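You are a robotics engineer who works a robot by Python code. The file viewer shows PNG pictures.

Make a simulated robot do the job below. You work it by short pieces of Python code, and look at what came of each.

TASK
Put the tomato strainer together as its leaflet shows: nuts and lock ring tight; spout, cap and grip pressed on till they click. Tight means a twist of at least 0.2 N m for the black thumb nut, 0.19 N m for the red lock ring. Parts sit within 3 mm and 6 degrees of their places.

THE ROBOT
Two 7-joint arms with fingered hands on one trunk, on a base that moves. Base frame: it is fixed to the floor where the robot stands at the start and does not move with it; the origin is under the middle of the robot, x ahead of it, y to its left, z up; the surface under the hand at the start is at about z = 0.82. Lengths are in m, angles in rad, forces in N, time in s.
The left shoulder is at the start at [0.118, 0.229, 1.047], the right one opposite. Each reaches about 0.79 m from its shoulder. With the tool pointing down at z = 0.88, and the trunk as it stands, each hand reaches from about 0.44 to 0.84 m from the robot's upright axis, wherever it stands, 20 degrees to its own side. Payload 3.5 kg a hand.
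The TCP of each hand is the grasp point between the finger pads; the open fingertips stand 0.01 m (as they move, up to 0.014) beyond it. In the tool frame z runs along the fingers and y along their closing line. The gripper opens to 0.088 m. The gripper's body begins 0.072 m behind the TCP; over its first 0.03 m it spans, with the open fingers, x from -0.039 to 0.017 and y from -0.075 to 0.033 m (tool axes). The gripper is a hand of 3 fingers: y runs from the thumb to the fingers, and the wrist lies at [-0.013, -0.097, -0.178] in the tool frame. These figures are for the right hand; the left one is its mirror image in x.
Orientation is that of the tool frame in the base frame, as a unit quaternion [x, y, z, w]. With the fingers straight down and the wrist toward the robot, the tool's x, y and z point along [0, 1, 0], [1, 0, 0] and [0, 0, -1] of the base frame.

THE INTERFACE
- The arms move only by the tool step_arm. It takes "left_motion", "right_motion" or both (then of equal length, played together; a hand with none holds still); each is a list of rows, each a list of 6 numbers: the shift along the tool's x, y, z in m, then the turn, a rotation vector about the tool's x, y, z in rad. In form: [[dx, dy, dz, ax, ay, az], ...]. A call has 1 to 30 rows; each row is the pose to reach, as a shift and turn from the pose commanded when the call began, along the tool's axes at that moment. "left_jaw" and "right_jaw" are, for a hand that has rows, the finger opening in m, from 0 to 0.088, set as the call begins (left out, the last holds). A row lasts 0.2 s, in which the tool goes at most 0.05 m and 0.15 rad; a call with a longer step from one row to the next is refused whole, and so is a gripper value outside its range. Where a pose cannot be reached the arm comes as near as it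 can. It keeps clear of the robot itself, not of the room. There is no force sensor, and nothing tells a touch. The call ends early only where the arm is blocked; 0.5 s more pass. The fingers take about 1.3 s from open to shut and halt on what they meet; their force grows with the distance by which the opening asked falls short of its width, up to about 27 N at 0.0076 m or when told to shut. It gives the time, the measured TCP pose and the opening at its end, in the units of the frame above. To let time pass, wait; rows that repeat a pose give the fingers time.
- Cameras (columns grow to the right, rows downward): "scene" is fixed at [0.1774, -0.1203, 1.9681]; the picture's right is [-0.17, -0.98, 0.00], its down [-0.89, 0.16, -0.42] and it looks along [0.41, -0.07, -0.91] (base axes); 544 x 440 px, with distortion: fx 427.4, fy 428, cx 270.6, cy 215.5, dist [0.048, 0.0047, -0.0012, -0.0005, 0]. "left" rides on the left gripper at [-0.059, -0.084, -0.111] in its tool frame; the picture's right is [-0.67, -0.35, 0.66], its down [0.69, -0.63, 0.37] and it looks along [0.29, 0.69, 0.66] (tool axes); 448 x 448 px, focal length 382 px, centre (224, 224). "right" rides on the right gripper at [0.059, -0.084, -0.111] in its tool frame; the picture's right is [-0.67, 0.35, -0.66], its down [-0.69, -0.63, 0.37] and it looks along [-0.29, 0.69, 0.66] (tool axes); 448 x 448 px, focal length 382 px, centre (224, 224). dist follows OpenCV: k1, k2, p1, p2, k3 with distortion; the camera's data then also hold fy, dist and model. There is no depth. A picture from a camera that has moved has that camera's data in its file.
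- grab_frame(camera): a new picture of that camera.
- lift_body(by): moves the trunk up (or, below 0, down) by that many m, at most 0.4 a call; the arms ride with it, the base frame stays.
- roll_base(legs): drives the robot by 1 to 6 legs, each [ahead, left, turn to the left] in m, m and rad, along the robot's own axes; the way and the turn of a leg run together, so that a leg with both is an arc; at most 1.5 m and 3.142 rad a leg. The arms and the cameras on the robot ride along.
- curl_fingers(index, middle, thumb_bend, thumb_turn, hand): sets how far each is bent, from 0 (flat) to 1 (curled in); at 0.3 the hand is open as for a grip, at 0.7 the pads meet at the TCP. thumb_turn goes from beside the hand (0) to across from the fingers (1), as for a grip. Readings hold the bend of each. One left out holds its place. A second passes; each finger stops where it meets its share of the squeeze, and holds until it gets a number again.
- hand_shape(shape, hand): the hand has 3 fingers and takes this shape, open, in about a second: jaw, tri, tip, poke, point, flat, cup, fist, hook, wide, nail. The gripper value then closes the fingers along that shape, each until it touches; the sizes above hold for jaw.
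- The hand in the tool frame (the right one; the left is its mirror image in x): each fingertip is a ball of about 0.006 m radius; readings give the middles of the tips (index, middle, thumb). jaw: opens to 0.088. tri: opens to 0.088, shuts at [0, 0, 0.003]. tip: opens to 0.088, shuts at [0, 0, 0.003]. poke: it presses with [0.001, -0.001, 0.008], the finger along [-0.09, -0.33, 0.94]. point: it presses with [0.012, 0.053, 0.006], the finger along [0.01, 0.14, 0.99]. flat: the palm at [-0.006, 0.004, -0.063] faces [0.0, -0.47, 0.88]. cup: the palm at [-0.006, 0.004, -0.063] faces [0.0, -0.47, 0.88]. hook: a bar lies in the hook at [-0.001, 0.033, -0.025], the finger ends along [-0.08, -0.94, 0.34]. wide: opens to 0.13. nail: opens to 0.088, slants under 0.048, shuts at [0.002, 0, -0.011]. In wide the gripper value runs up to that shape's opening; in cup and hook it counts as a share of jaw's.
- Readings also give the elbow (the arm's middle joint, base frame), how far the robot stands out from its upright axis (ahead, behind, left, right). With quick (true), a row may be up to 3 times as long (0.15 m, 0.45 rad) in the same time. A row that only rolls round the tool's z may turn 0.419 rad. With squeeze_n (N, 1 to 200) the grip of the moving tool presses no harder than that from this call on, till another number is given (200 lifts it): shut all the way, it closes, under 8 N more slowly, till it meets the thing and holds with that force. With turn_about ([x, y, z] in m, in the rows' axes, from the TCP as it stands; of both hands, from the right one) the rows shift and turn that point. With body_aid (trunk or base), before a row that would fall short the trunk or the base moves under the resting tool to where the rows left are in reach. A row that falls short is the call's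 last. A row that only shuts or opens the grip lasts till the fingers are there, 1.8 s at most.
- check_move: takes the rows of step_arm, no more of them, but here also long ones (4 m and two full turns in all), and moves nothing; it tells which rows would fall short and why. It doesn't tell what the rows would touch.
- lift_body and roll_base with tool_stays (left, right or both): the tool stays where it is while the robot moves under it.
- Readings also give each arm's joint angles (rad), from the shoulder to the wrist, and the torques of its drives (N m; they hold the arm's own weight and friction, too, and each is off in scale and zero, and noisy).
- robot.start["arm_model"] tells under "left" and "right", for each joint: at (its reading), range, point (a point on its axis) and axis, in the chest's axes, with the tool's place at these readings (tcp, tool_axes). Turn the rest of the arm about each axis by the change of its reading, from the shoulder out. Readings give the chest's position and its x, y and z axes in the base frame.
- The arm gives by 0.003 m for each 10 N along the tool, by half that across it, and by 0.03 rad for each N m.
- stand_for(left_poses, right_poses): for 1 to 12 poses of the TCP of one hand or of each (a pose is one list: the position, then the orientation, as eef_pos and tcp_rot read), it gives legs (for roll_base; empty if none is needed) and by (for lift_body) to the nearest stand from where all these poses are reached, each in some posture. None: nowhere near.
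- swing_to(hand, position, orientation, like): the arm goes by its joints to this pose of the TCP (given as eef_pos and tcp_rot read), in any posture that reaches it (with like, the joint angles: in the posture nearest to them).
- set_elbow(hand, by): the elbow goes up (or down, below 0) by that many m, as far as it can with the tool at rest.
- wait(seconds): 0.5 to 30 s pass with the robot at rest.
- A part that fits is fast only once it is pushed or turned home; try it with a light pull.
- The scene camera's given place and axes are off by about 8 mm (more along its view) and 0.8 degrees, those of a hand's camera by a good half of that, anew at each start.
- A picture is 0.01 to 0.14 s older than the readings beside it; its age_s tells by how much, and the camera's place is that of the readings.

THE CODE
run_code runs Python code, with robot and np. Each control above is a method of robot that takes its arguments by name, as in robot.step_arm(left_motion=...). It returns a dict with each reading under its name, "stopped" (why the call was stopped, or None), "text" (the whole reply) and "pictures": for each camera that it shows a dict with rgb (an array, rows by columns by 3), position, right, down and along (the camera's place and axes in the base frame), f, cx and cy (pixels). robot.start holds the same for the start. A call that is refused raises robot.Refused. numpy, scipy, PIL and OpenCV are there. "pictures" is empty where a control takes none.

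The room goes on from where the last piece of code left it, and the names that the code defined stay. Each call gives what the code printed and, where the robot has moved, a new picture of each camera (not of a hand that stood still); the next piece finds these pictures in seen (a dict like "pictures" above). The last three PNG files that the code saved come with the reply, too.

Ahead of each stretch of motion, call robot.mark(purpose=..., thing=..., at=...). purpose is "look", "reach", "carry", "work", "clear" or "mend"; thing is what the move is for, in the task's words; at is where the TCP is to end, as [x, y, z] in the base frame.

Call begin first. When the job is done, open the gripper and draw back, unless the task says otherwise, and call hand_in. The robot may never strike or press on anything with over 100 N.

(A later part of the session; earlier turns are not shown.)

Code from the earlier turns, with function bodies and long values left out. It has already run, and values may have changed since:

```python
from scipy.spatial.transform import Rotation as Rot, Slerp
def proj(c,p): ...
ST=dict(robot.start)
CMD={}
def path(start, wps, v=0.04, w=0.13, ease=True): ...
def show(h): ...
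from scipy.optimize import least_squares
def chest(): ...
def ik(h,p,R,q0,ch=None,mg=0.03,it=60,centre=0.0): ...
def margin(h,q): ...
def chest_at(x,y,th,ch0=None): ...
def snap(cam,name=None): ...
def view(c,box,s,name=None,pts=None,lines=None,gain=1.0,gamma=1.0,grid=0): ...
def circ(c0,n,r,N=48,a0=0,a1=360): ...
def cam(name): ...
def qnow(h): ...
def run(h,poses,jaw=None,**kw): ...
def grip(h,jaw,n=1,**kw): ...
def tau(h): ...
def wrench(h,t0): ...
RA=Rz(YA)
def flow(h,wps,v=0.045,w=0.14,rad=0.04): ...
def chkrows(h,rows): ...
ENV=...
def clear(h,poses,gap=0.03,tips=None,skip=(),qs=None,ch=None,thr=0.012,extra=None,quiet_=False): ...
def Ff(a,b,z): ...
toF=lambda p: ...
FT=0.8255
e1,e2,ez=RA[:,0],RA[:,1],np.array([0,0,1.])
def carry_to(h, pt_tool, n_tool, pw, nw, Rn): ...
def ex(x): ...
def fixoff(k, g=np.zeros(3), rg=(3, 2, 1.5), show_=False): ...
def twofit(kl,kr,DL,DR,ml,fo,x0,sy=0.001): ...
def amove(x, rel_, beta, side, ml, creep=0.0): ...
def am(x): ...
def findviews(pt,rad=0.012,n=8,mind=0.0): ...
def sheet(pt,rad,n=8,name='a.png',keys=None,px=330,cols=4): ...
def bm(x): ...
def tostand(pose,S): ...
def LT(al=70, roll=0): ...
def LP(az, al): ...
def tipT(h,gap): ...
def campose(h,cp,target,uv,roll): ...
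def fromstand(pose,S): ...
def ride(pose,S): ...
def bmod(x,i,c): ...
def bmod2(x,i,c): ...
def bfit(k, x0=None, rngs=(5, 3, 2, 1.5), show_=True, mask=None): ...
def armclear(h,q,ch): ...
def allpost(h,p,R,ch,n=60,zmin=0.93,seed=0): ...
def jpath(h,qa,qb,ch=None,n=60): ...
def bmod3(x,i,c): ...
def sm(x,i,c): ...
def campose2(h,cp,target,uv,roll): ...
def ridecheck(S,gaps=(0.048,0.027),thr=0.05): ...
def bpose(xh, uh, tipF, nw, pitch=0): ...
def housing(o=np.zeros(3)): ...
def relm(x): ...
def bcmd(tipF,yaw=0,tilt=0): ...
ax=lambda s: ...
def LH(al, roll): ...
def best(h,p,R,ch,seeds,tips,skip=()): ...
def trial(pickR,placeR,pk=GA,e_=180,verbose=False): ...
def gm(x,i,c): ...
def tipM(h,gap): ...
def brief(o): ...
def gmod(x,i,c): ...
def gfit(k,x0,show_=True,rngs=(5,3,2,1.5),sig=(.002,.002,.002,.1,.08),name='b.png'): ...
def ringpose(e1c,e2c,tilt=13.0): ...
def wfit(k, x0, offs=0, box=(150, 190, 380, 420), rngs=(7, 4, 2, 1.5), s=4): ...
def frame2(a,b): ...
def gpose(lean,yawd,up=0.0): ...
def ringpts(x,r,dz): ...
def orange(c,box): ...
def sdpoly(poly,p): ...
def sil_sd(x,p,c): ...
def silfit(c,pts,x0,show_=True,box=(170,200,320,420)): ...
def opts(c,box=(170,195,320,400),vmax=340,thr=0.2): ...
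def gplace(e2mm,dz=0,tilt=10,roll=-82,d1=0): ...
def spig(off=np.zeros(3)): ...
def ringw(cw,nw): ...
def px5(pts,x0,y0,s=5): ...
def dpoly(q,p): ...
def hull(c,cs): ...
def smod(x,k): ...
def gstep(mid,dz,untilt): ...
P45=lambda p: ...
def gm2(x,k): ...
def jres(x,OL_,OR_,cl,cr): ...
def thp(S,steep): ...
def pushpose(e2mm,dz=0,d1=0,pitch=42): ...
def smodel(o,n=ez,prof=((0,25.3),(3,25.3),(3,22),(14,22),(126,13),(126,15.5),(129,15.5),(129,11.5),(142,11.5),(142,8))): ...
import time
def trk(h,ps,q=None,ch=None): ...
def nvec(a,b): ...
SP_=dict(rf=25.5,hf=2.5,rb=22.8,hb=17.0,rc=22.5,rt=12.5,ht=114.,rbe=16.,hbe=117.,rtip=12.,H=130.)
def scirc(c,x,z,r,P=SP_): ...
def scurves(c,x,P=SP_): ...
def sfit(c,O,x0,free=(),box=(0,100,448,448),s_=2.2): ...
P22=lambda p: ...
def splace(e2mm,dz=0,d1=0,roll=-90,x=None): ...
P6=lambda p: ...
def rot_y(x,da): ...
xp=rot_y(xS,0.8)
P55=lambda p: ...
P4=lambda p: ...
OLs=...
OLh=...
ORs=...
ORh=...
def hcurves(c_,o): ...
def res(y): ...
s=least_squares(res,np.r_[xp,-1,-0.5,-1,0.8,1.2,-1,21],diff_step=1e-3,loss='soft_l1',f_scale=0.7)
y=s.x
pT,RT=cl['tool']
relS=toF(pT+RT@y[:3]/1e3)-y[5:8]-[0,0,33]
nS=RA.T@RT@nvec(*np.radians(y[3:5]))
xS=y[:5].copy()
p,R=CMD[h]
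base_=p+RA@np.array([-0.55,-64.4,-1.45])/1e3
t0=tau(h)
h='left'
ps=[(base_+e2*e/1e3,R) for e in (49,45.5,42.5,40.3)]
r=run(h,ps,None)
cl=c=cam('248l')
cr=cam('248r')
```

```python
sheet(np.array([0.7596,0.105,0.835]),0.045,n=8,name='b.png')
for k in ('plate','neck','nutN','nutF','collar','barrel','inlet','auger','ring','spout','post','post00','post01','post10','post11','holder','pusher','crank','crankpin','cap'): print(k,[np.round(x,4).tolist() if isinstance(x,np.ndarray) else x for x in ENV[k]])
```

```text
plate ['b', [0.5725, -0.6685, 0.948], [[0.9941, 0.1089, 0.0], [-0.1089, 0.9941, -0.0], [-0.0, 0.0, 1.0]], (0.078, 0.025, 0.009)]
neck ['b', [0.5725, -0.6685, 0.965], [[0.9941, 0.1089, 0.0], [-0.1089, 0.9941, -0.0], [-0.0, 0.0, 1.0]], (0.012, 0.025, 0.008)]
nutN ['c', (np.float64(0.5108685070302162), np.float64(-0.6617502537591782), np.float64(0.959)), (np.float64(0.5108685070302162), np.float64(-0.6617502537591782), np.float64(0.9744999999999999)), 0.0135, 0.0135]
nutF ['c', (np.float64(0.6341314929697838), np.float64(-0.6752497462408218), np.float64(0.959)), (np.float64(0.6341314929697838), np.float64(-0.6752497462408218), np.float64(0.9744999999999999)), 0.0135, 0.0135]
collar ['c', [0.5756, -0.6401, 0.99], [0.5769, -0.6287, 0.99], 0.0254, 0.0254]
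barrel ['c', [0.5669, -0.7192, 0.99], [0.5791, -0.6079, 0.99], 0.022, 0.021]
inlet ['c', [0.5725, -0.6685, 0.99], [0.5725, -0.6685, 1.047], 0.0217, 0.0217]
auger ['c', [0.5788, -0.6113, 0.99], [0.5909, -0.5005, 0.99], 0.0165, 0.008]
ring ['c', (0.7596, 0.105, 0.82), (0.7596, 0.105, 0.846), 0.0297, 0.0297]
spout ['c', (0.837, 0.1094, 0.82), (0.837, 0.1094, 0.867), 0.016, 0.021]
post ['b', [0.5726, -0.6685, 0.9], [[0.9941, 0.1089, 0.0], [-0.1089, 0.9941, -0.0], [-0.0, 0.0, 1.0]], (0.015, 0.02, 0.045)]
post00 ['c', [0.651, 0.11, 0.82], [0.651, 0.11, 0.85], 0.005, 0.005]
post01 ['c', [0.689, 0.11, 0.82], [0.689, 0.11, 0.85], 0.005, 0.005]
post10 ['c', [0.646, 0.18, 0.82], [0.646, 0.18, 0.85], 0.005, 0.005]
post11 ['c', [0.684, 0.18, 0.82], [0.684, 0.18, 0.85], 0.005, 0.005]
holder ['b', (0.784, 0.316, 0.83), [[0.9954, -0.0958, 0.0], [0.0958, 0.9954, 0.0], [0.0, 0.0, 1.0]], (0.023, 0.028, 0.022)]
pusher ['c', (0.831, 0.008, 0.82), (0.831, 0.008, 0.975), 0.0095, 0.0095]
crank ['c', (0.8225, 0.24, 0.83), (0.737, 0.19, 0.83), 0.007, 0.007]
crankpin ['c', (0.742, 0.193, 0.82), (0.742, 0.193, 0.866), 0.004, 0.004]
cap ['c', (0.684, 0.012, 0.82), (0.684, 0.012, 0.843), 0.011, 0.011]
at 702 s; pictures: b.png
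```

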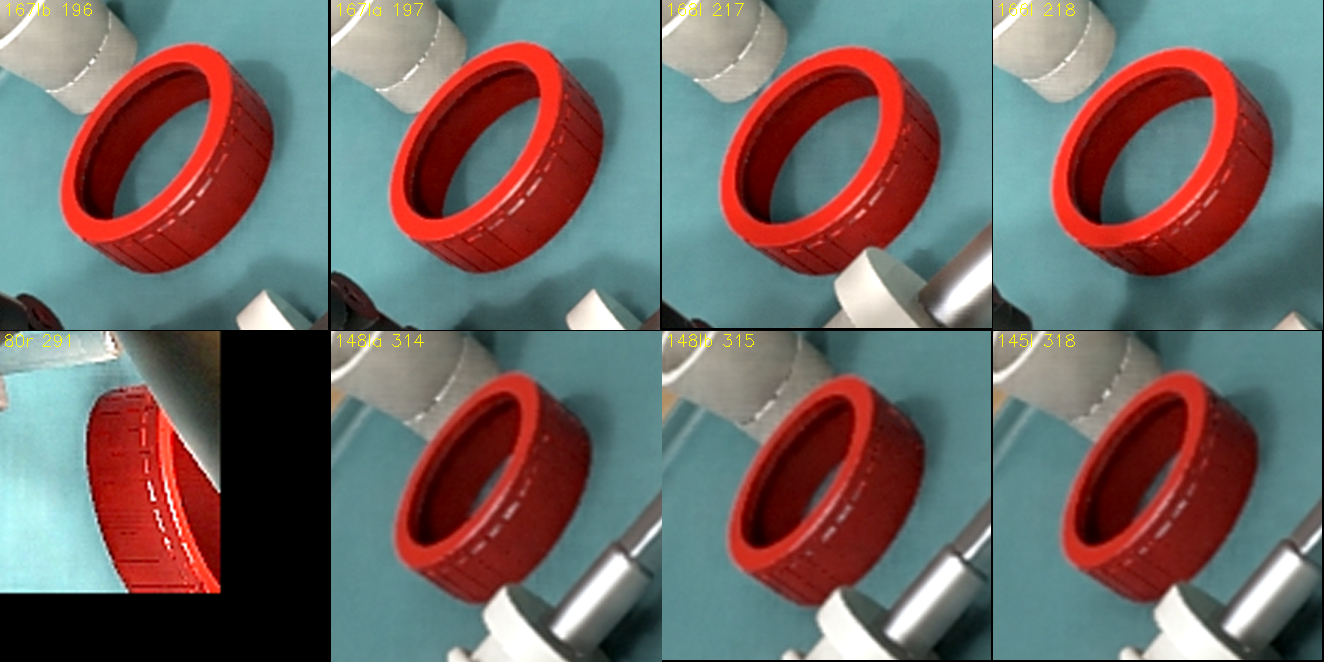

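```python
ENV['screen']=('c',Ff(0,44,33),Ff(0,158,33),0.023,0.0125); ENV['stip']=('c',Ff(0,155,33),Ff(0,171.5,33),0.016,0.012)
t_=time.time()
tr_=np.array([[-0.005,0.0345,0.003],[0.009,0.0345,0.003],[0,-0.0355,0.002]])
for S in (None,(0.078,-0.184,-0.492),(0.06,-0.21,-0.65)):
  ch=chest() if S is None else chest_at(*S); print('S',S)
  for al in (-45,-55):
    for sgn in (-1,1):
        q=qnow('left'); out=[]
        for roll in np.arange(-90,-90+sgn*120,sgn*10):
            R=LH(al,roll); p=Ff(0,38,33)-R@np.array([0.001,0,0.002])
            q,err=ik('left',p,R,q,ch,mg=0.05,it=60,centre=0.05)[:2]
            if np.max(err)>0.001: break
            cl_=clear('left',[(p,R)],tips=tr_,qs=[q],ch=ch,skip=('collar','barrel','auger','ring'),quiet_=True)
            out.append((int(roll),round(float(np.min(margin('left',q))),2),round(float(cl_[0][0])),cl_[0][1],cl_[0][3]))
        print(al,out[::2],out[-1:] ,q.round(2))
print(time.time()-t_)
```

```text
S None
-45 [(-90, 0.71, 6, 'screen', 'middletip'), (-110, 0.73, 6, 'screen', 'middletip'), (-130, 0.72, 6, 'screen', 'middletip'), (-150, 0.7, 6, 'screen', 'middletip'), (-170, 0.62, 5, 'inlet', 'indextip'), (-190, 0.26, -12, 'tub', 'wrist')] [(-200, 0.07, -31, 'tub', 'wrist')] [ 1.53  0.18 -1.13  0.71 -1.51 -1.23  2.93]
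-45 [(-90, 0.71, 6, 'screen', 'middletip'), (-70, 0.64, 6, 'screen', 'middletip')] [(-60, 0.35, 6, 'screen', 'middletip')] [ 1.92  0.13 -0.14  0.48  1.26 -1.71  1.94]
-55 [(-90, 0.65, 6, 'screen', 'middletip'), (-110, 0.7, 6, 'screen', 'middletip'), (-130, 0.7, 6, 'screen', 'middletip'), (-150, 0.68, 6, 'screen', 'middletip'), (-170, 0.65, 5, 'inlet', 'indextip'), (-190, 0.38, -4, 'table', 'fore')] [(-200, 0.18, -27, 'base', 'fore')] [ 1.57  0.1  -1.22  0.62 -1.24 -1.4   2.82]
-55 [(-90, 0.65, 6, 'screen', 'middletip')] [(-80, 0.6, 6, 'screen', 'middletip')] [ 2.12  0.09 -0.64  0.19  1.42 -1.44  1.63]
S (0.078, -0.184, -0.492)
-45 [(-90, 0.62, 6, 'screen', 'middletip'), (-110, 0.63, 6, 'screen', 'middletip'), (-130, 0.62, 6, 'screen', 'middletip'), (-150, 0.62, 6, 'screen', 'middletip'), (-170, 0.63, 5, 'inlet', 'indextip'), (-190, 0.56, -12, 'tub', 'wrist')] [(-200, 0.45, -31, 'tub', 'wrist')] [ 1.5   0.22 -1.25  1.1  -1.23 -1.3   2.55]
-45 [(-90, 0.62, 6, 'screen', 'middletip'), (-70, 0.61, 6, 'screen', 'middletip'), (-50, 0.58, 6, 'screen', 'middletip'), (-30, 0.19, 3, 'plate', 'indextip')] [(-30, 0.19, 3, 'plate', 'indextip')] [ 1.91 -0.04  0.41  0.48  1.25 -2.1   2.34]
-55 [(-90, 0.61, 6, 'screen', 'middletip'), (-110, 0.61, 6, 'screen', 'middletip'), (-130, 0.59, 6, 'screen', 'middletip'), (-150, 0.58, 6, 'screen', 'middletip'), (-170, 0.58, 5, 'inlet', 'indextip'), (-190, 0.56, -4, 'table', 'fore')] [(-200, 0.5, -27, 'base', 'fore')] [ 1.55  0.14 -1.34  1.01 -0.99 -1.53  2.5 ]
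-55 [(-90, 0.61, 6, 'screen', 'middletip'), (-70, 0.57, 6, 'screen', 'middletip'), (-50, 0.38, 6, 'screen', 'middletip')] [(-50, 0.38, 6, 'screen', 'middletip')] [ 1.97 -0.01  0.1   0.47  1.27 -2.04  2.13]
S (0.06, -0.21, -0.65)
-45 [(-90, 0.51, 6, 'screen', 'middletip'), (-110, 0.63, 6, 'screen', 'middletip'), (-130, 0.71, 6, 'screen', 'middletip'), (-150, 0.73, 5, 'rimright', 'upper'), (-170, 0.81, 1, 'rimright', 'fore'), (-190, 0.68, -12, 'tub', 'wrist')] [(-200, 0.59, -31, 'tub', 'wrist')] [ 1.33  0.55 -1.15  1.44 -1.21 -1.28  2.41]
-45 [(-90, 0.51, 6, 'screen', 'middletip'), (-70, 0.49, 6, 'screen', 'middletip'), (-50, 0.48, 6, 'screen', 'middletip'), (-30, 0.49, 3, 'plate', 'indextip'), (-10, 0.48, 2, 'neck', 'indextip')] [(0, 0.41, 2, 'plate', 'indextip')] [ 1.91  0.29  0.13  0.11  2.03 -2.25  2.53]
-55 [(-90, 0.53, 6, 'screen', 'middletip'), (-110, 0.57, 6, 'screen', 'middletip'), (-130, 0.69, 6, 'screen', 'middletip'), (-150, 0.78, 6, 'screen', 'middletip'), (-170, 0.79, 5, 'inlet', 'indextip'), (-190, 0.71, -4, 'table', 'fore')] [(-200, 0.65, -27, 'base', 'fore')] [ 1.4   0.49 -1.26  1.39 -0.99 -1.55  2.36]
-55 [(-90, 0.53, 6, 'screen', 'middletip'), (-70, 0.56, 6, 'screen', 'middletip'), (-50, 0.62, 6, 'screen', 'middletip'), (-30, 0.64, 2, 'plate', 'indextip')] [(-20, 0.27, 2, 'plate', 'indextip')] [ 1.92  0.2   0.6   0.31  1.42 -2.43  2.41]
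2.988274335861206
at 702 s; pictures: none, as the robot has not moved
```

```python
h='left'
LR=np.array([0.7596,0.105,FT])
p,R=CMD[h]
robot.mark(purpose='clear',thing='screen',at=list(p+ez*0.05+e2*0.03))
r=grip(h,0.058); print(ST['left_fingertips'])
Rg=LP(-120,-45); GL=(LR+ez*0.0128-Rg@np.array([0.002,0,0.003])*np.array([1,1,0]),Rg)
HV=(GL[0]+ez*0.035-Rg[:,2]*0.015,Rg)
Rm=Slerp([0,1],Rot.from_matrix([R,Rg]))
wps=[(p+ez*0.055+e2*0.03,R),(np.array([0.65,-0.25,1.06]),Rm(0.35).as_matrix()),(np.array([0.7,0.03,0.96]),Rm(0.9).as_matrix()),HV]
ps=flow(h,wps,v=0.048,w=0.14,rad=0.06)
to=np.array([[-0.005,0.046,0.003],[0.009,0.046,0.003],[0,-0.047,0.002]])
qs=trk(h,ps+[GL]); clear(h,ps[:3],tips=np.array(ST['left_fingertips']),qs=qs[:3],thr=0.012); clear(h,ps[3:],tips=to,qs=qs[3:-1],thr=0.03); clear(h,[GL],tips=to,qs=qs[-1:],thr=0.02)
snap('right','249r'); view(cam('249r'),(60,80,260,330),4,'c.png',gain=1.3)
print(chkrows(h,ps))
```

```text
left t 703.6 pos [ 0.5852 -0.5701  0.9881] err [ 0.011  -1.523   0.7606] rot err [-0.123  -0.1328  0.2828] gap 0.0576 
   q [1.747, 0.45, -0.747, 1.251, 1.199, -1.653, 2.077] tau [16.27, 4.59, 5.09, 1.48, -0.27, 0.14, -0.02]
tips [[-0.0051, 0.0348, 0.0035], [0.0106, 0.0352, 0.0028], [-0.0009, -0.0364, 0.0015]] bend [0.44, 0.44, 0.45, 1.0]
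[[-0.0051, 0.0348, 0.0035], [0.0106, 0.0352, 0.0028], [-0.0009, -0.0364, 0.0015]]
trk n 18 maxerr 0.0 min margin 0.58 max dq 0.18 end [ 0.96  1.85 -1.02  1.72  0.92 -0.91  0.78]
clear: all > 12 mm ((np.float64(16.4), 'screen', 0, 'thumbtip'))
clear: all > 30 mm ((np.float64(31.1), 'spout', 13, 'middletip'))
clear: [(0.9, 'tray', 0, 'indextip'), (4.4, 'table', 0, 'indextip'), (7.9, 'ring', 0, 'indextip'), (10.5, 'post01', 0, 'thumbtip'), (17.3, 'spout', 0, 'middletip')]
left 17 rows: every row is in reach
True
at 704 s; pictures: scene, left, c.png
```

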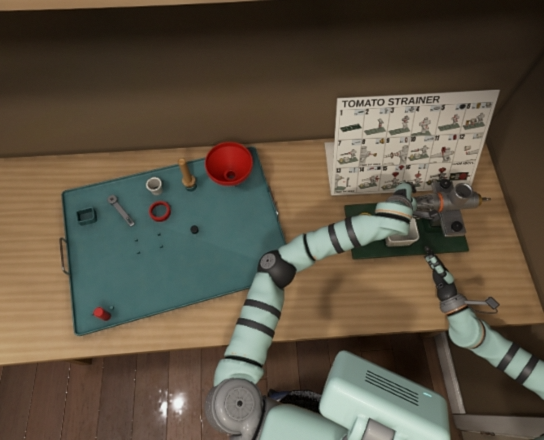

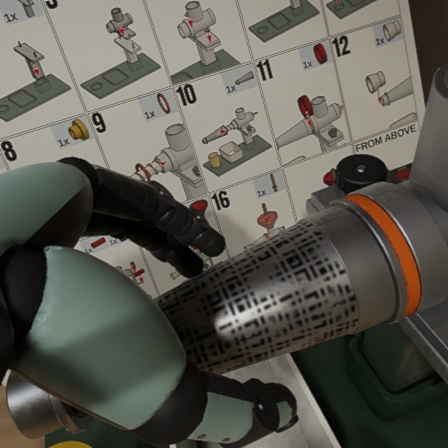

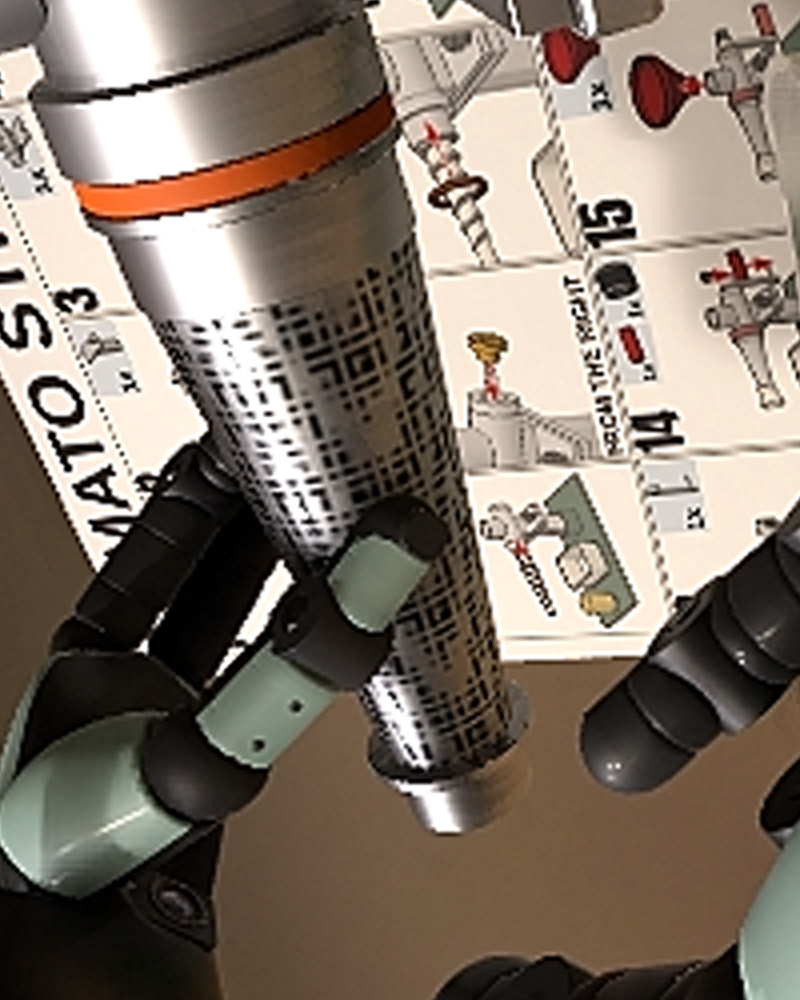

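```python
h='left'
robot.mark(purpose='reach',thing='red lock ring',at=list(GL[0]))
r=run(h,ps,0.078); show(h); print(r['stopped'],ST['left_fingertips'])
snap('left','250l'); c=cam('250l')
def lrm(o,n=ez): return [circ(o+n*z/1e3,n,r/1e3) for z,r in ((0,29.5),(18.5,29.5),(19.5,28.5),(19.5,23.3))]
view(c,(170,170,448,448),3.4,'a.png',lines=[proj(c,l) for l in lrm(LR)],gain=1.2); view(c,(170,170,448,448),3.4,'b.png',gain=1.2)
```

```text
left t 708.1 pos [0.7515 0.0935 0.883 ] err [-1.0289  0.7474 -0.9066] rot err [-0.2198  0.0913 -0.0619] gap 0.0789 
   q [0.298, 1.496, 0.136, 1.721, 1.058, -1.356, 0.44] tau [6.64, 12.59, 6.16, 0.43, -0.44, 0.02, 0.03]
None [[-0.0046, 0.0449, 0.0044], [0.0099, 0.0451, 0.0032], [0.0006, -0.0457, 0.0023]]
at 708 s; pictures: scene, left, a.png, b.png
```

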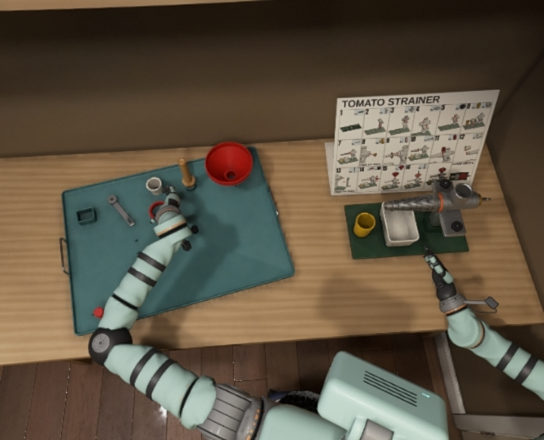

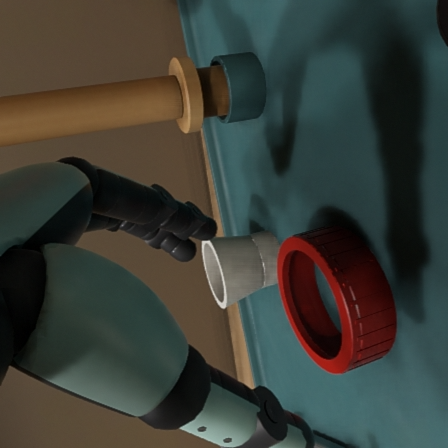

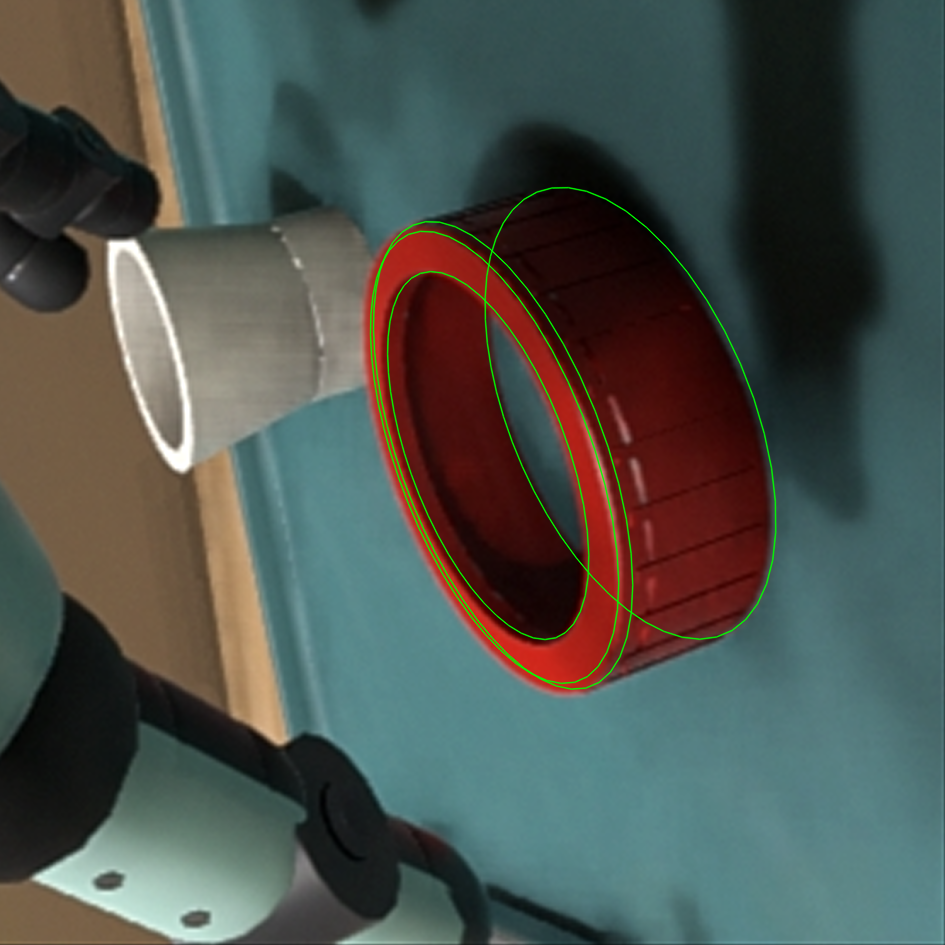

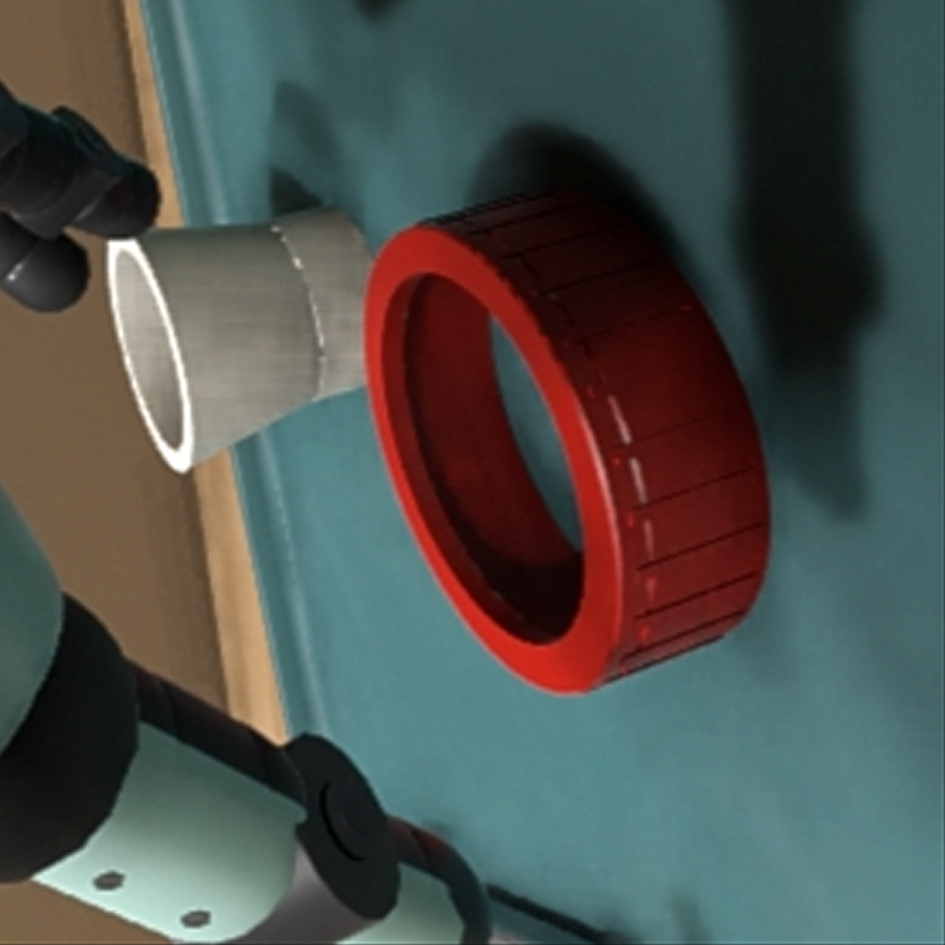

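```python
P34=lambda p:px5(p,170,170,3.4)
LP_=dict(ro=29.7,rt=29.2,H=19.5,rl=23.4,ri=26.2)
def lcurves(c,o,n,P):
    C=lambda z,r:circ(o-n*z/1e3,n,r/1e3,N=96)
    return dict(out=hull(c,[C(0.5,P['ro']),C(P['H']-3,P['ro']),C(P['H'],P['rt'])]),lip=proj(c,C(P['H'],P['rl'])),ib=proj(c,C(0,P['ri'])),top=proj(c,C(P['H'],P['rt'])))
O=dict(out=P34([(366,330),(372,268),(415,226),(380,440),(430,565),(500,660),(565,693),(560,192),(640,228),(710,325),(755,430),(770,520),(762,590),(735,630),(480,205),(660,662)]),lip=P34([(384,340),(392,298),(425,273),(470,295),(530,375),(570,480),(583,570),(570,628),(540,642),(480,605),(425,510),(392,410)]),ib=P34([(492,325),(500,400),(530,490),(578,550)]))
def res(y):
    P=dict(ro=y[3],rt=y[4],H=y[5],rl=y[6],ri=y[7]); K=lcurves(c,LR+y[:3]/1e3,-ez,P)
    return np.r_[np.concatenate([dpoly(K[k],p_) for k,p_ in O.items()]),y[2]/1.0*0.5]
s=least_squares(res,np.array([0.1,0.1,0.1,29.7,29,19.5,23.3,26]),diff_step=1e-3); y=s.x; print(y.round(2),np.std(s.fun).round(2),(np.sqrt(np.diag(np.linalg.inv(s.jac.T@s.jac)))*0.5).round(2))
LP_=dict(ro=y[3],rt=y[4],H=y[5],rl=y[6],ri=y[7]); LR2=LR+y[:3]/1e3
view(c,(170,170,448,448),3.4,'a.png',lines=list(lcurves(c,LR2,-ez,LP_).values()),gain=1.2)
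```

```text
[ 0.83  0.75 -0.01 29.91 29.42 19.65 23.39 27.58] 0.54 [1.54 0.88 1.   0.36 0.37 0.25 0.28 0.45]
at 708 s; pictures: a.png
```

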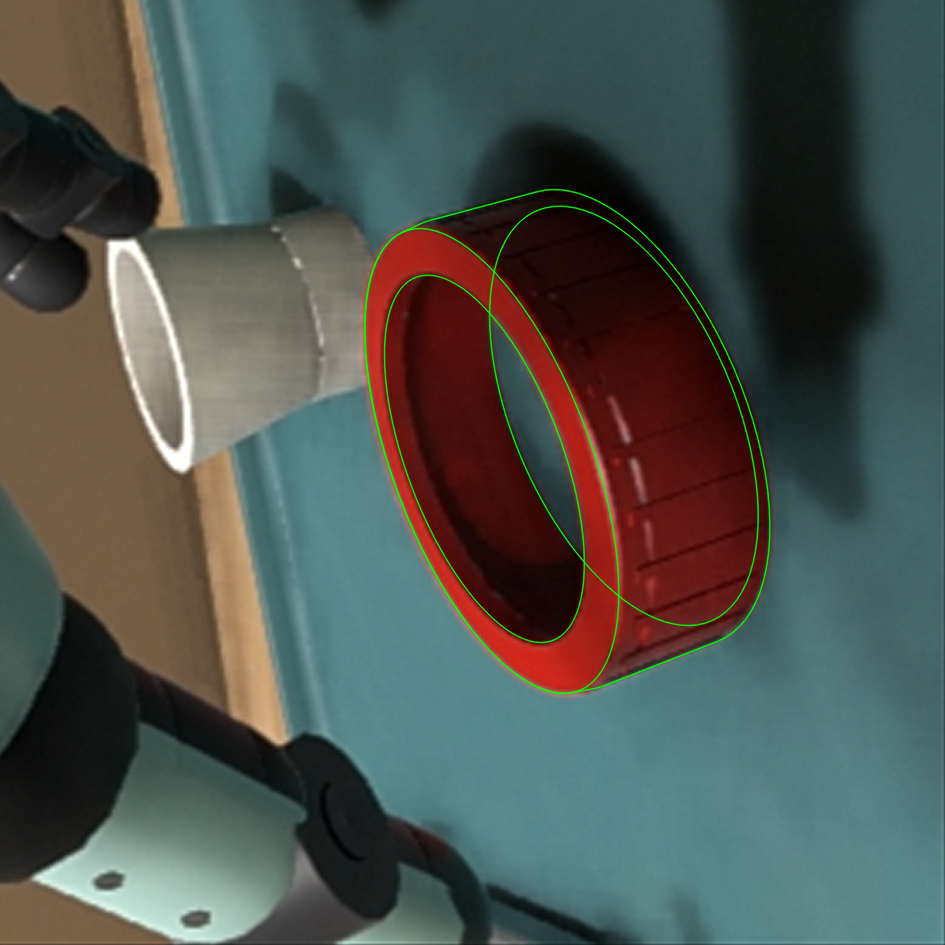

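```python
h='left'
pT,RT=c['tool']; p,R=CMD[h]
tgt=(p+(LR2+ez*0.0132-(pT+RT@np.array([0.00185,0,0.00185]))),R)
ps=path(CMD[h],[tgt],v=0.016)
t0=tau(h)
r=run(h,ps,None); show(h); print(wrench(h,t0))
r=grip(h,0.0,squeeze_n=15); print(ST['left_finger_gap'],ST['left_fingertips'])
snap('left','251l'); c=cam('251l')
view(c,(130,170,330,400),4.2,'a.png',lines=list(lcurves(c,LR2,-ez,LP_).values()),gain=1.5)
```

```text
left t 709.2 pos [0.7579 0.1015 0.8402] err [-2.2517 -1.2368  0.5928] rot err [-0.1668 -0.0004 -0.0838] gap 0.0789 
   q [0.298, 1.421, 0.073, 1.67, 0.939, -1.26, 0.415] tau [6.69, 12.2, 6.29, 0.28, -0.31, 0.13, -0.01]
[-1.0096 -0.3884  0.0279  0.134  -0.2097  0.1627]
left t 710.7 pos [0.7579 0.1012 0.8404] err [-2.2517 -1.5368  0.7928] rot err [-0.2198  0.0913 -0.0619] gap 0.0578 
   q [0.298, 1.421, 0.073, 1.672, 0.939, -1.26, 0.415] tau [6.26, 12.75, 6.39, 0.48, -0.33, 0.07, 0.02]
tips [[-0.0054, 0.0318, 0.004], [0.0101, 0.0325, 0.0025], [0.0001, -0.0368, 0.0031]] bend [0.46, 0.45, 0.43, 0.99]
0.0578 [[-0.0054, 0.0318, 0.004], [0.0101, 0.0325, 0.0025], [0.0001, -0.0368, 0.0031]]
at 711 s; pictures: scene, left, a.png
```

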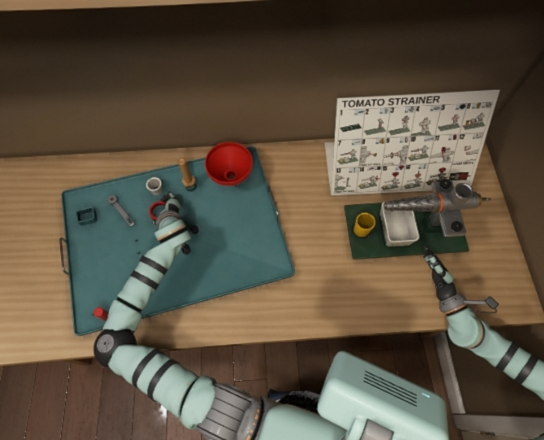

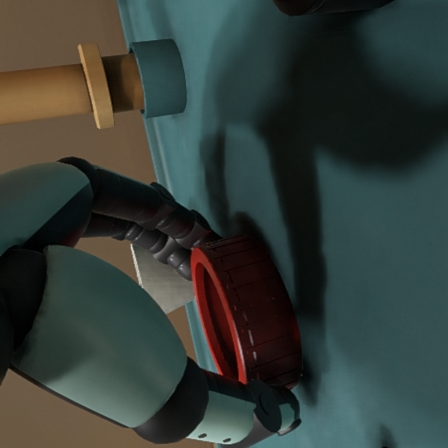

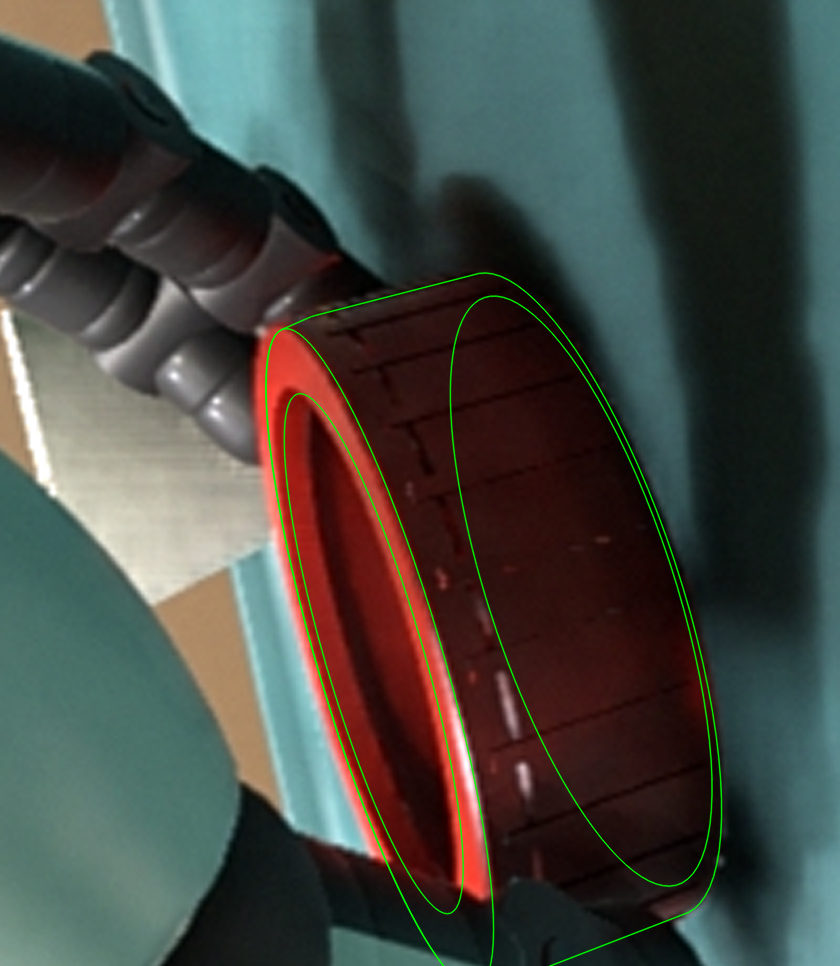

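```python
h='left'
ENV.pop('ring',None)
pT,RT=c['tool']; oL=RT.T@(LR2-pT); nL=RT.T@(-ez); print(oL*1e3,nL)
def lplace(e2mm,dz=0,d1=0,roll=-70):
    return carry_to(h,oL,nL,Ff(d1,e2mm,33+dz),-e2,LH(-45,roll))
A0=lplace(186,-0.5); p,R=CMD[h]
Rm=Slerp([0,1],Rot.from_matrix([R,A0[1]]))
wps=[(p+ez*0.06+np.array([-0.01,-0.01,0]),R),(np.array([0.66,-0.12,1.0]),Rm(0.45).as_matrix()),(A0[0]+e2*0.06+ez*0.005,Rm(0.95).as_matrix()),A0]
ps=flow(h,wps,v=0.042,w=0.125,rad=0.05)
tj=np.array(ST['left_fingertips'])
qs=trk(h,ps+[lplace(120),lplace(70),lplace(28)]); clear(h,ps,tips=tj,qs=qs[:len(ps)],thr=0.03)
clear(h,[lplace(120),lplace(70),lplace(28)],tips=tj,qs=qs[-3:],thr=0.015)
if chkrows(h,ps+[lplace(140),lplace(100),lplace(60),lplace(28)]):
    robot.mark(purpose='carry',thing='red lock ring',at=list(lplace(30)[0]))
    r=run(h,ps,None); show(h); print(r['stopped'],ST['left_fingertips'])
    snap('left','252l'); snap('right','252r'); c=cam('252l'); pT,RT=c['tool']
    view(c,(150,190,380,420),4,'a.png',lines=list(lcurves(c,pT+RT@oL,RT@nL,LP_).values()),gain=1.3); view(cam('252r'),(120,220,260,360),6,'b.png',gain=1.3)
```

```text
[-6.8033 -0.094  14.2522] [-0.7042 -0.0005  0.71  ]
trk n 20 maxerr 0.0 min margin 0.71 max dq 0.28 end [ 1.94  0.33 -0.9   0.75  1.55 -1.35  1.97]
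clear: [(23.6, 'tray', 0, 'indextip'), (24.4, 'spout', 0, 'middletip'), (24.5, 'stip', 16, 'indextip'), (25.2, 'post01', 0, 'thumbtip'), (27.1, 'table', 0, 'indextip'), (29.1, 'auger', 16, 'indextip')]
clear: [(0.9, 'collar', 2, 'indextip'), (3.9, 'screen', 2, 'middletip'), (5.1, 'barrel', 2, 'indextip'), (11.3, 'auger', 1, 'indextip')]
left 21 rows: every row is in reach
left t 715.1 pos [ 0.5951 -0.4699  0.9951] err [-1.1226 -0.9134  0.7375] rot err [-0.0331 -0.0191  0.0526] gap 0.0517 
   q [1.569, 0.731, -0.569, 1.494, 1.613, -1.721, 2.206] tau [15.12, 5.22, 5.49, 1.24, -0.12, 0.27, -0.08]
None [[-0.0048, 0.031, 0.0034], [0.0086, 0.0311, 0.0038], [-0.0001, -0.0336, 0.0033]]
at 715 s; pictures: scene, left, a.png, b.png
```

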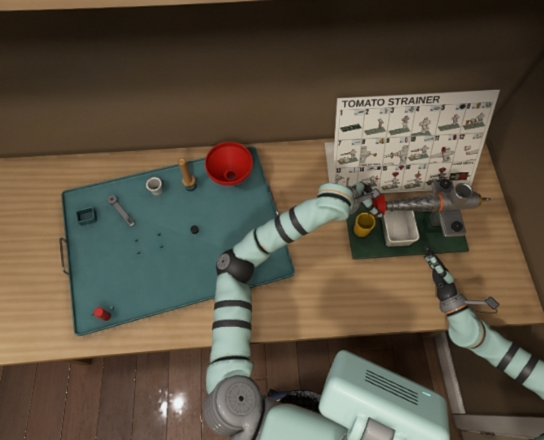

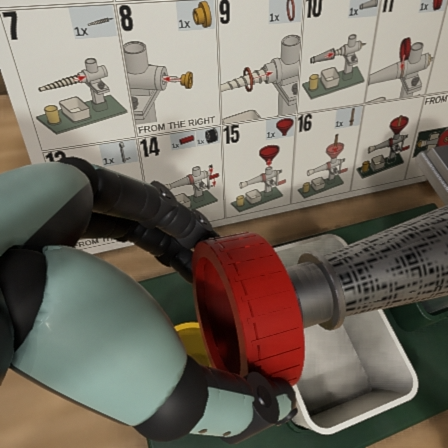

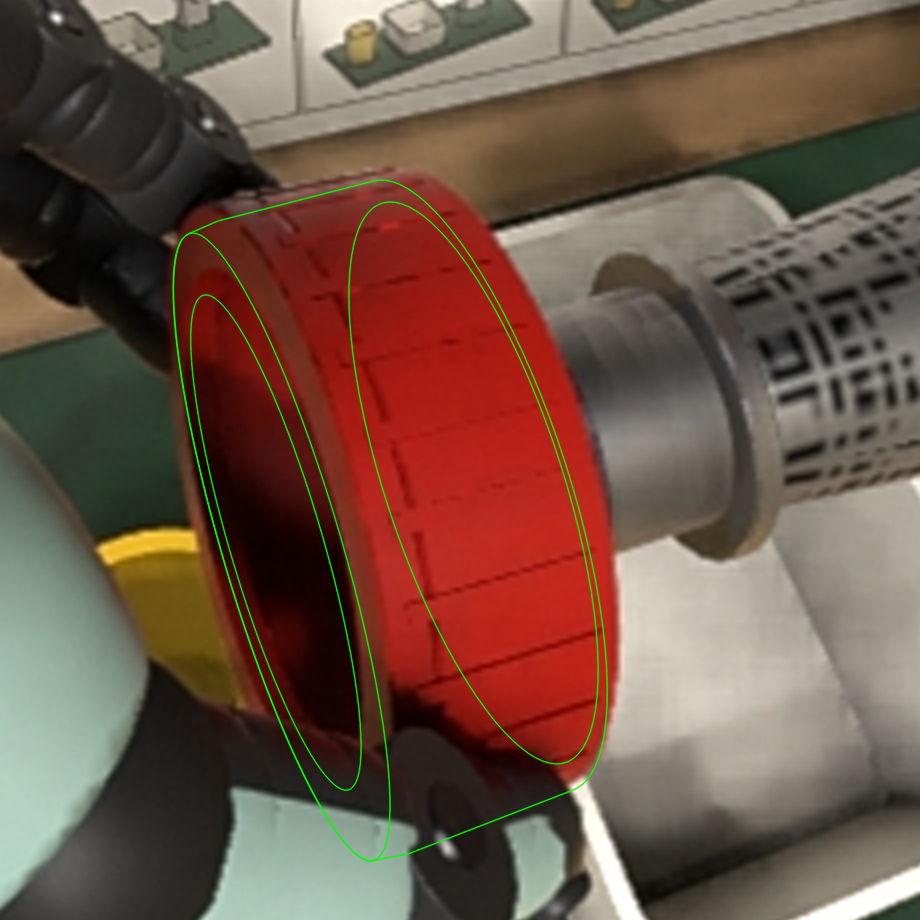

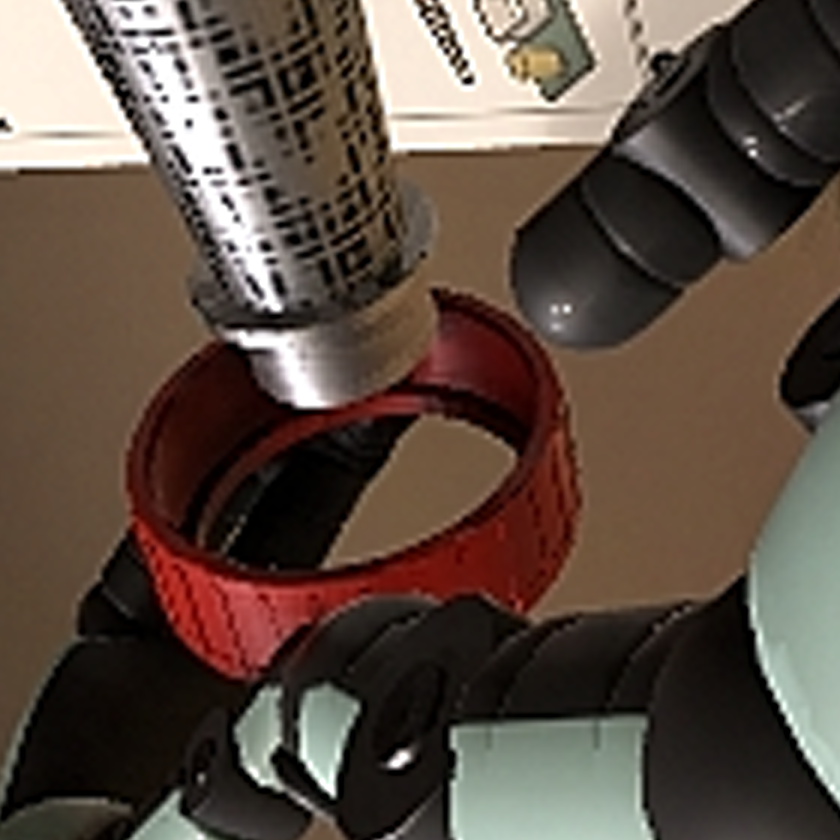

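```python
cl=c; cr=cam('252r')
PA=lambda p:px5(p,150,190,4); PB=lambda p:px5(p,120,220,6)
OLl=dict(out=PA([(168,320),(172,250),(195,210),(280,185),(385,168),(440,185),(500,250),(560,350),(600,470),(619,600),(612,730),(590,772),(180,440),(205,570),(245,690)]),lip=PA([(200,275),(240,300),(290,400),(335,530),(358,650),(360,740),(190,330),(200,450),(235,590),(280,700)]))
ORl=dict(out=PB([(128,470),(145,410),(200,352),(445,290),(510,315),(552,375),(135,520),(160,605),(215,668),(578,470),(570,555),(535,605)]),fo=PB([(180,565),(270,588),(380,570),(480,510),(545,440)]))
def lpose(c_,y): 
    pT,RT=c_['tool']; return pT+RT@(y[:3]/1e3),RT@nvec(*np.radians(y[3:5]))
def res(y):
    P=dict(LP_); k=y[8]
    for a in P: P[a]=P[a]*k
    o_,n_=lpose(cl,y); K=lcurves(cl,o_,n_,P); o=[dpoly(K[k_],p_) for k_,p_ in OLl.items()]
    o2=o_+RA@y[5:8]/1e3; K=lcurves(cr,o2,n_,P); K['fo']=proj(cr,circ(o2,n_,(P['ro']-0.5)/1e3,N=96)); o+=[dpoly(K[k_],p_) for k_,p_ in ORl.items()]
    return np.r_[np.concatenate(o),(y[5:8]-[1.5,0.8,0.6])/1.2*0.5,(k-1)/0.01*0.5]
s=least_squares(res,np.r_[oL*1e3,-44,0.1,1,1,0.5,1.0],diff_step=1e-3,loss='soft_l1',f_scale=0.7); y=s.x; print(y.round(3),np.std(s.fun).round(2),(np.sqrt(np.diag(np.linalg.inv(s.jac.T@s.jac)))*0.5).round(2))
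o_,n_=lpose(cl,y); print(toF(o_),RA.T@n_); xL=y[:5].copy()
nn=nvec(*np.radians(y[3:5])); print('tips radial',[round(np.linalg.norm(np.cross(t-y[:3]/1e3,nn))*1e3,1) for t in c['tips']],'height',[round(-(t-y[:3]/1e3)@nn*1e3,1) for t in c['tips']])
view(c,(150,190,380,420),4,'a.png',lines=list(lcurves(c,o_,n_,LP_).values()),gain=1.3); view(cr,(120,220,260,360),6,'b.png',gain=1.3,lines=list(lcurves(cr,o_+RA@y[5:8]/1e3,n_,LP_).values()))
```

```text
[ -8.432  -1.272  11.633 -41.545  -0.037   1.791   0.907  -0.307   1.003] 0.86 [0.3  0.48 0.62 0.31 0.22 0.83 0.82 0.76 0.  ]
[ -1.0841 185.6789  36.4672] [-0.0172 -0.9985 -0.0526]
tips radial [np.float64(32.4), np.float64(33.3), np.float64(32.3)] height [np.float64(8.6), np.float64(17.1), np.float64(11.8)]
at 715 s; pictures: a.png, b.png
```

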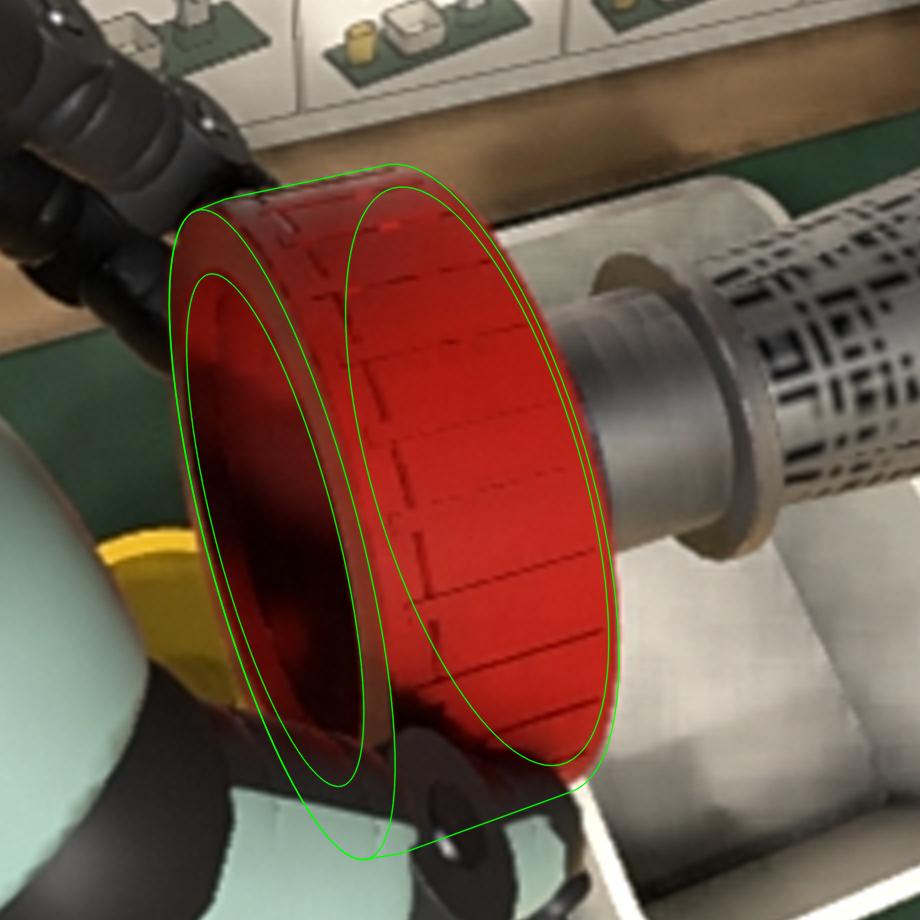

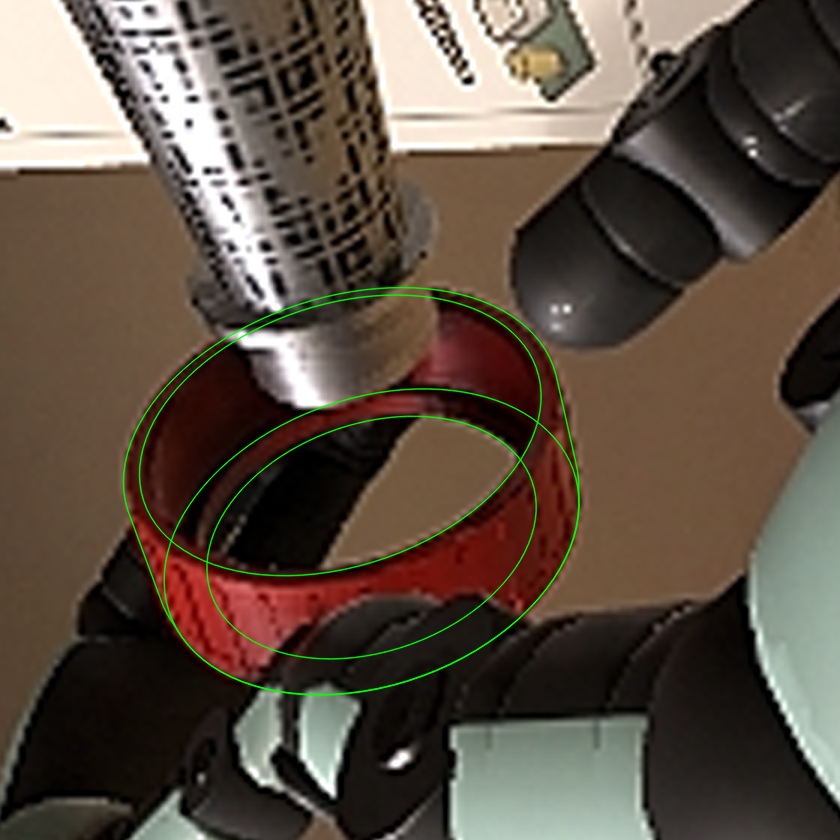

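```python
h='left'
oL=xL[:3]/1e3; nL=nvec(*np.radians(xL[3:5]))
ps=[lplace(e,dz,-0.3) for e,dz in ((178,-1.2),(158,-1.5),(130,-1.4),(100,-1.2),(76,-1),(62,-1))]
t0=tau(h)
r=run(h,ps,None); show(h); print(r['stopped'],ST['left_fingertips'])
snap('left','253l'); snap('right','253r'); cl=c=cam('253l'); cr=cam('253r'); pT,RT=c['tool']
view(c,(150,170,400,420),3.8,'a.png',gain=1.3); view(cr,(50,70,220,240),5.5,'b.png',gain=1.3)
```

```text
left t 717.3 pos [ 0.5811 -0.5933  0.9899] err [-1.0825 -0.4941  0.0186] rot err [ 0.0385 -0.1049 -0.0497] gap 0.0505 
   q [1.744, 0.407, -0.644, 1.072, 1.377, -1.513, 2.108] tau [16.66, 4.81, 4.49, 2.05, -0.11, 0.27, -0.05]
None [[-0.0048, 0.031, 0.0034], [0.009, 0.0313, 0.0025], [-0.0015, -0.0331, 0.003]]
at 717 s; pictures: scene, left, a.png, b.png
```

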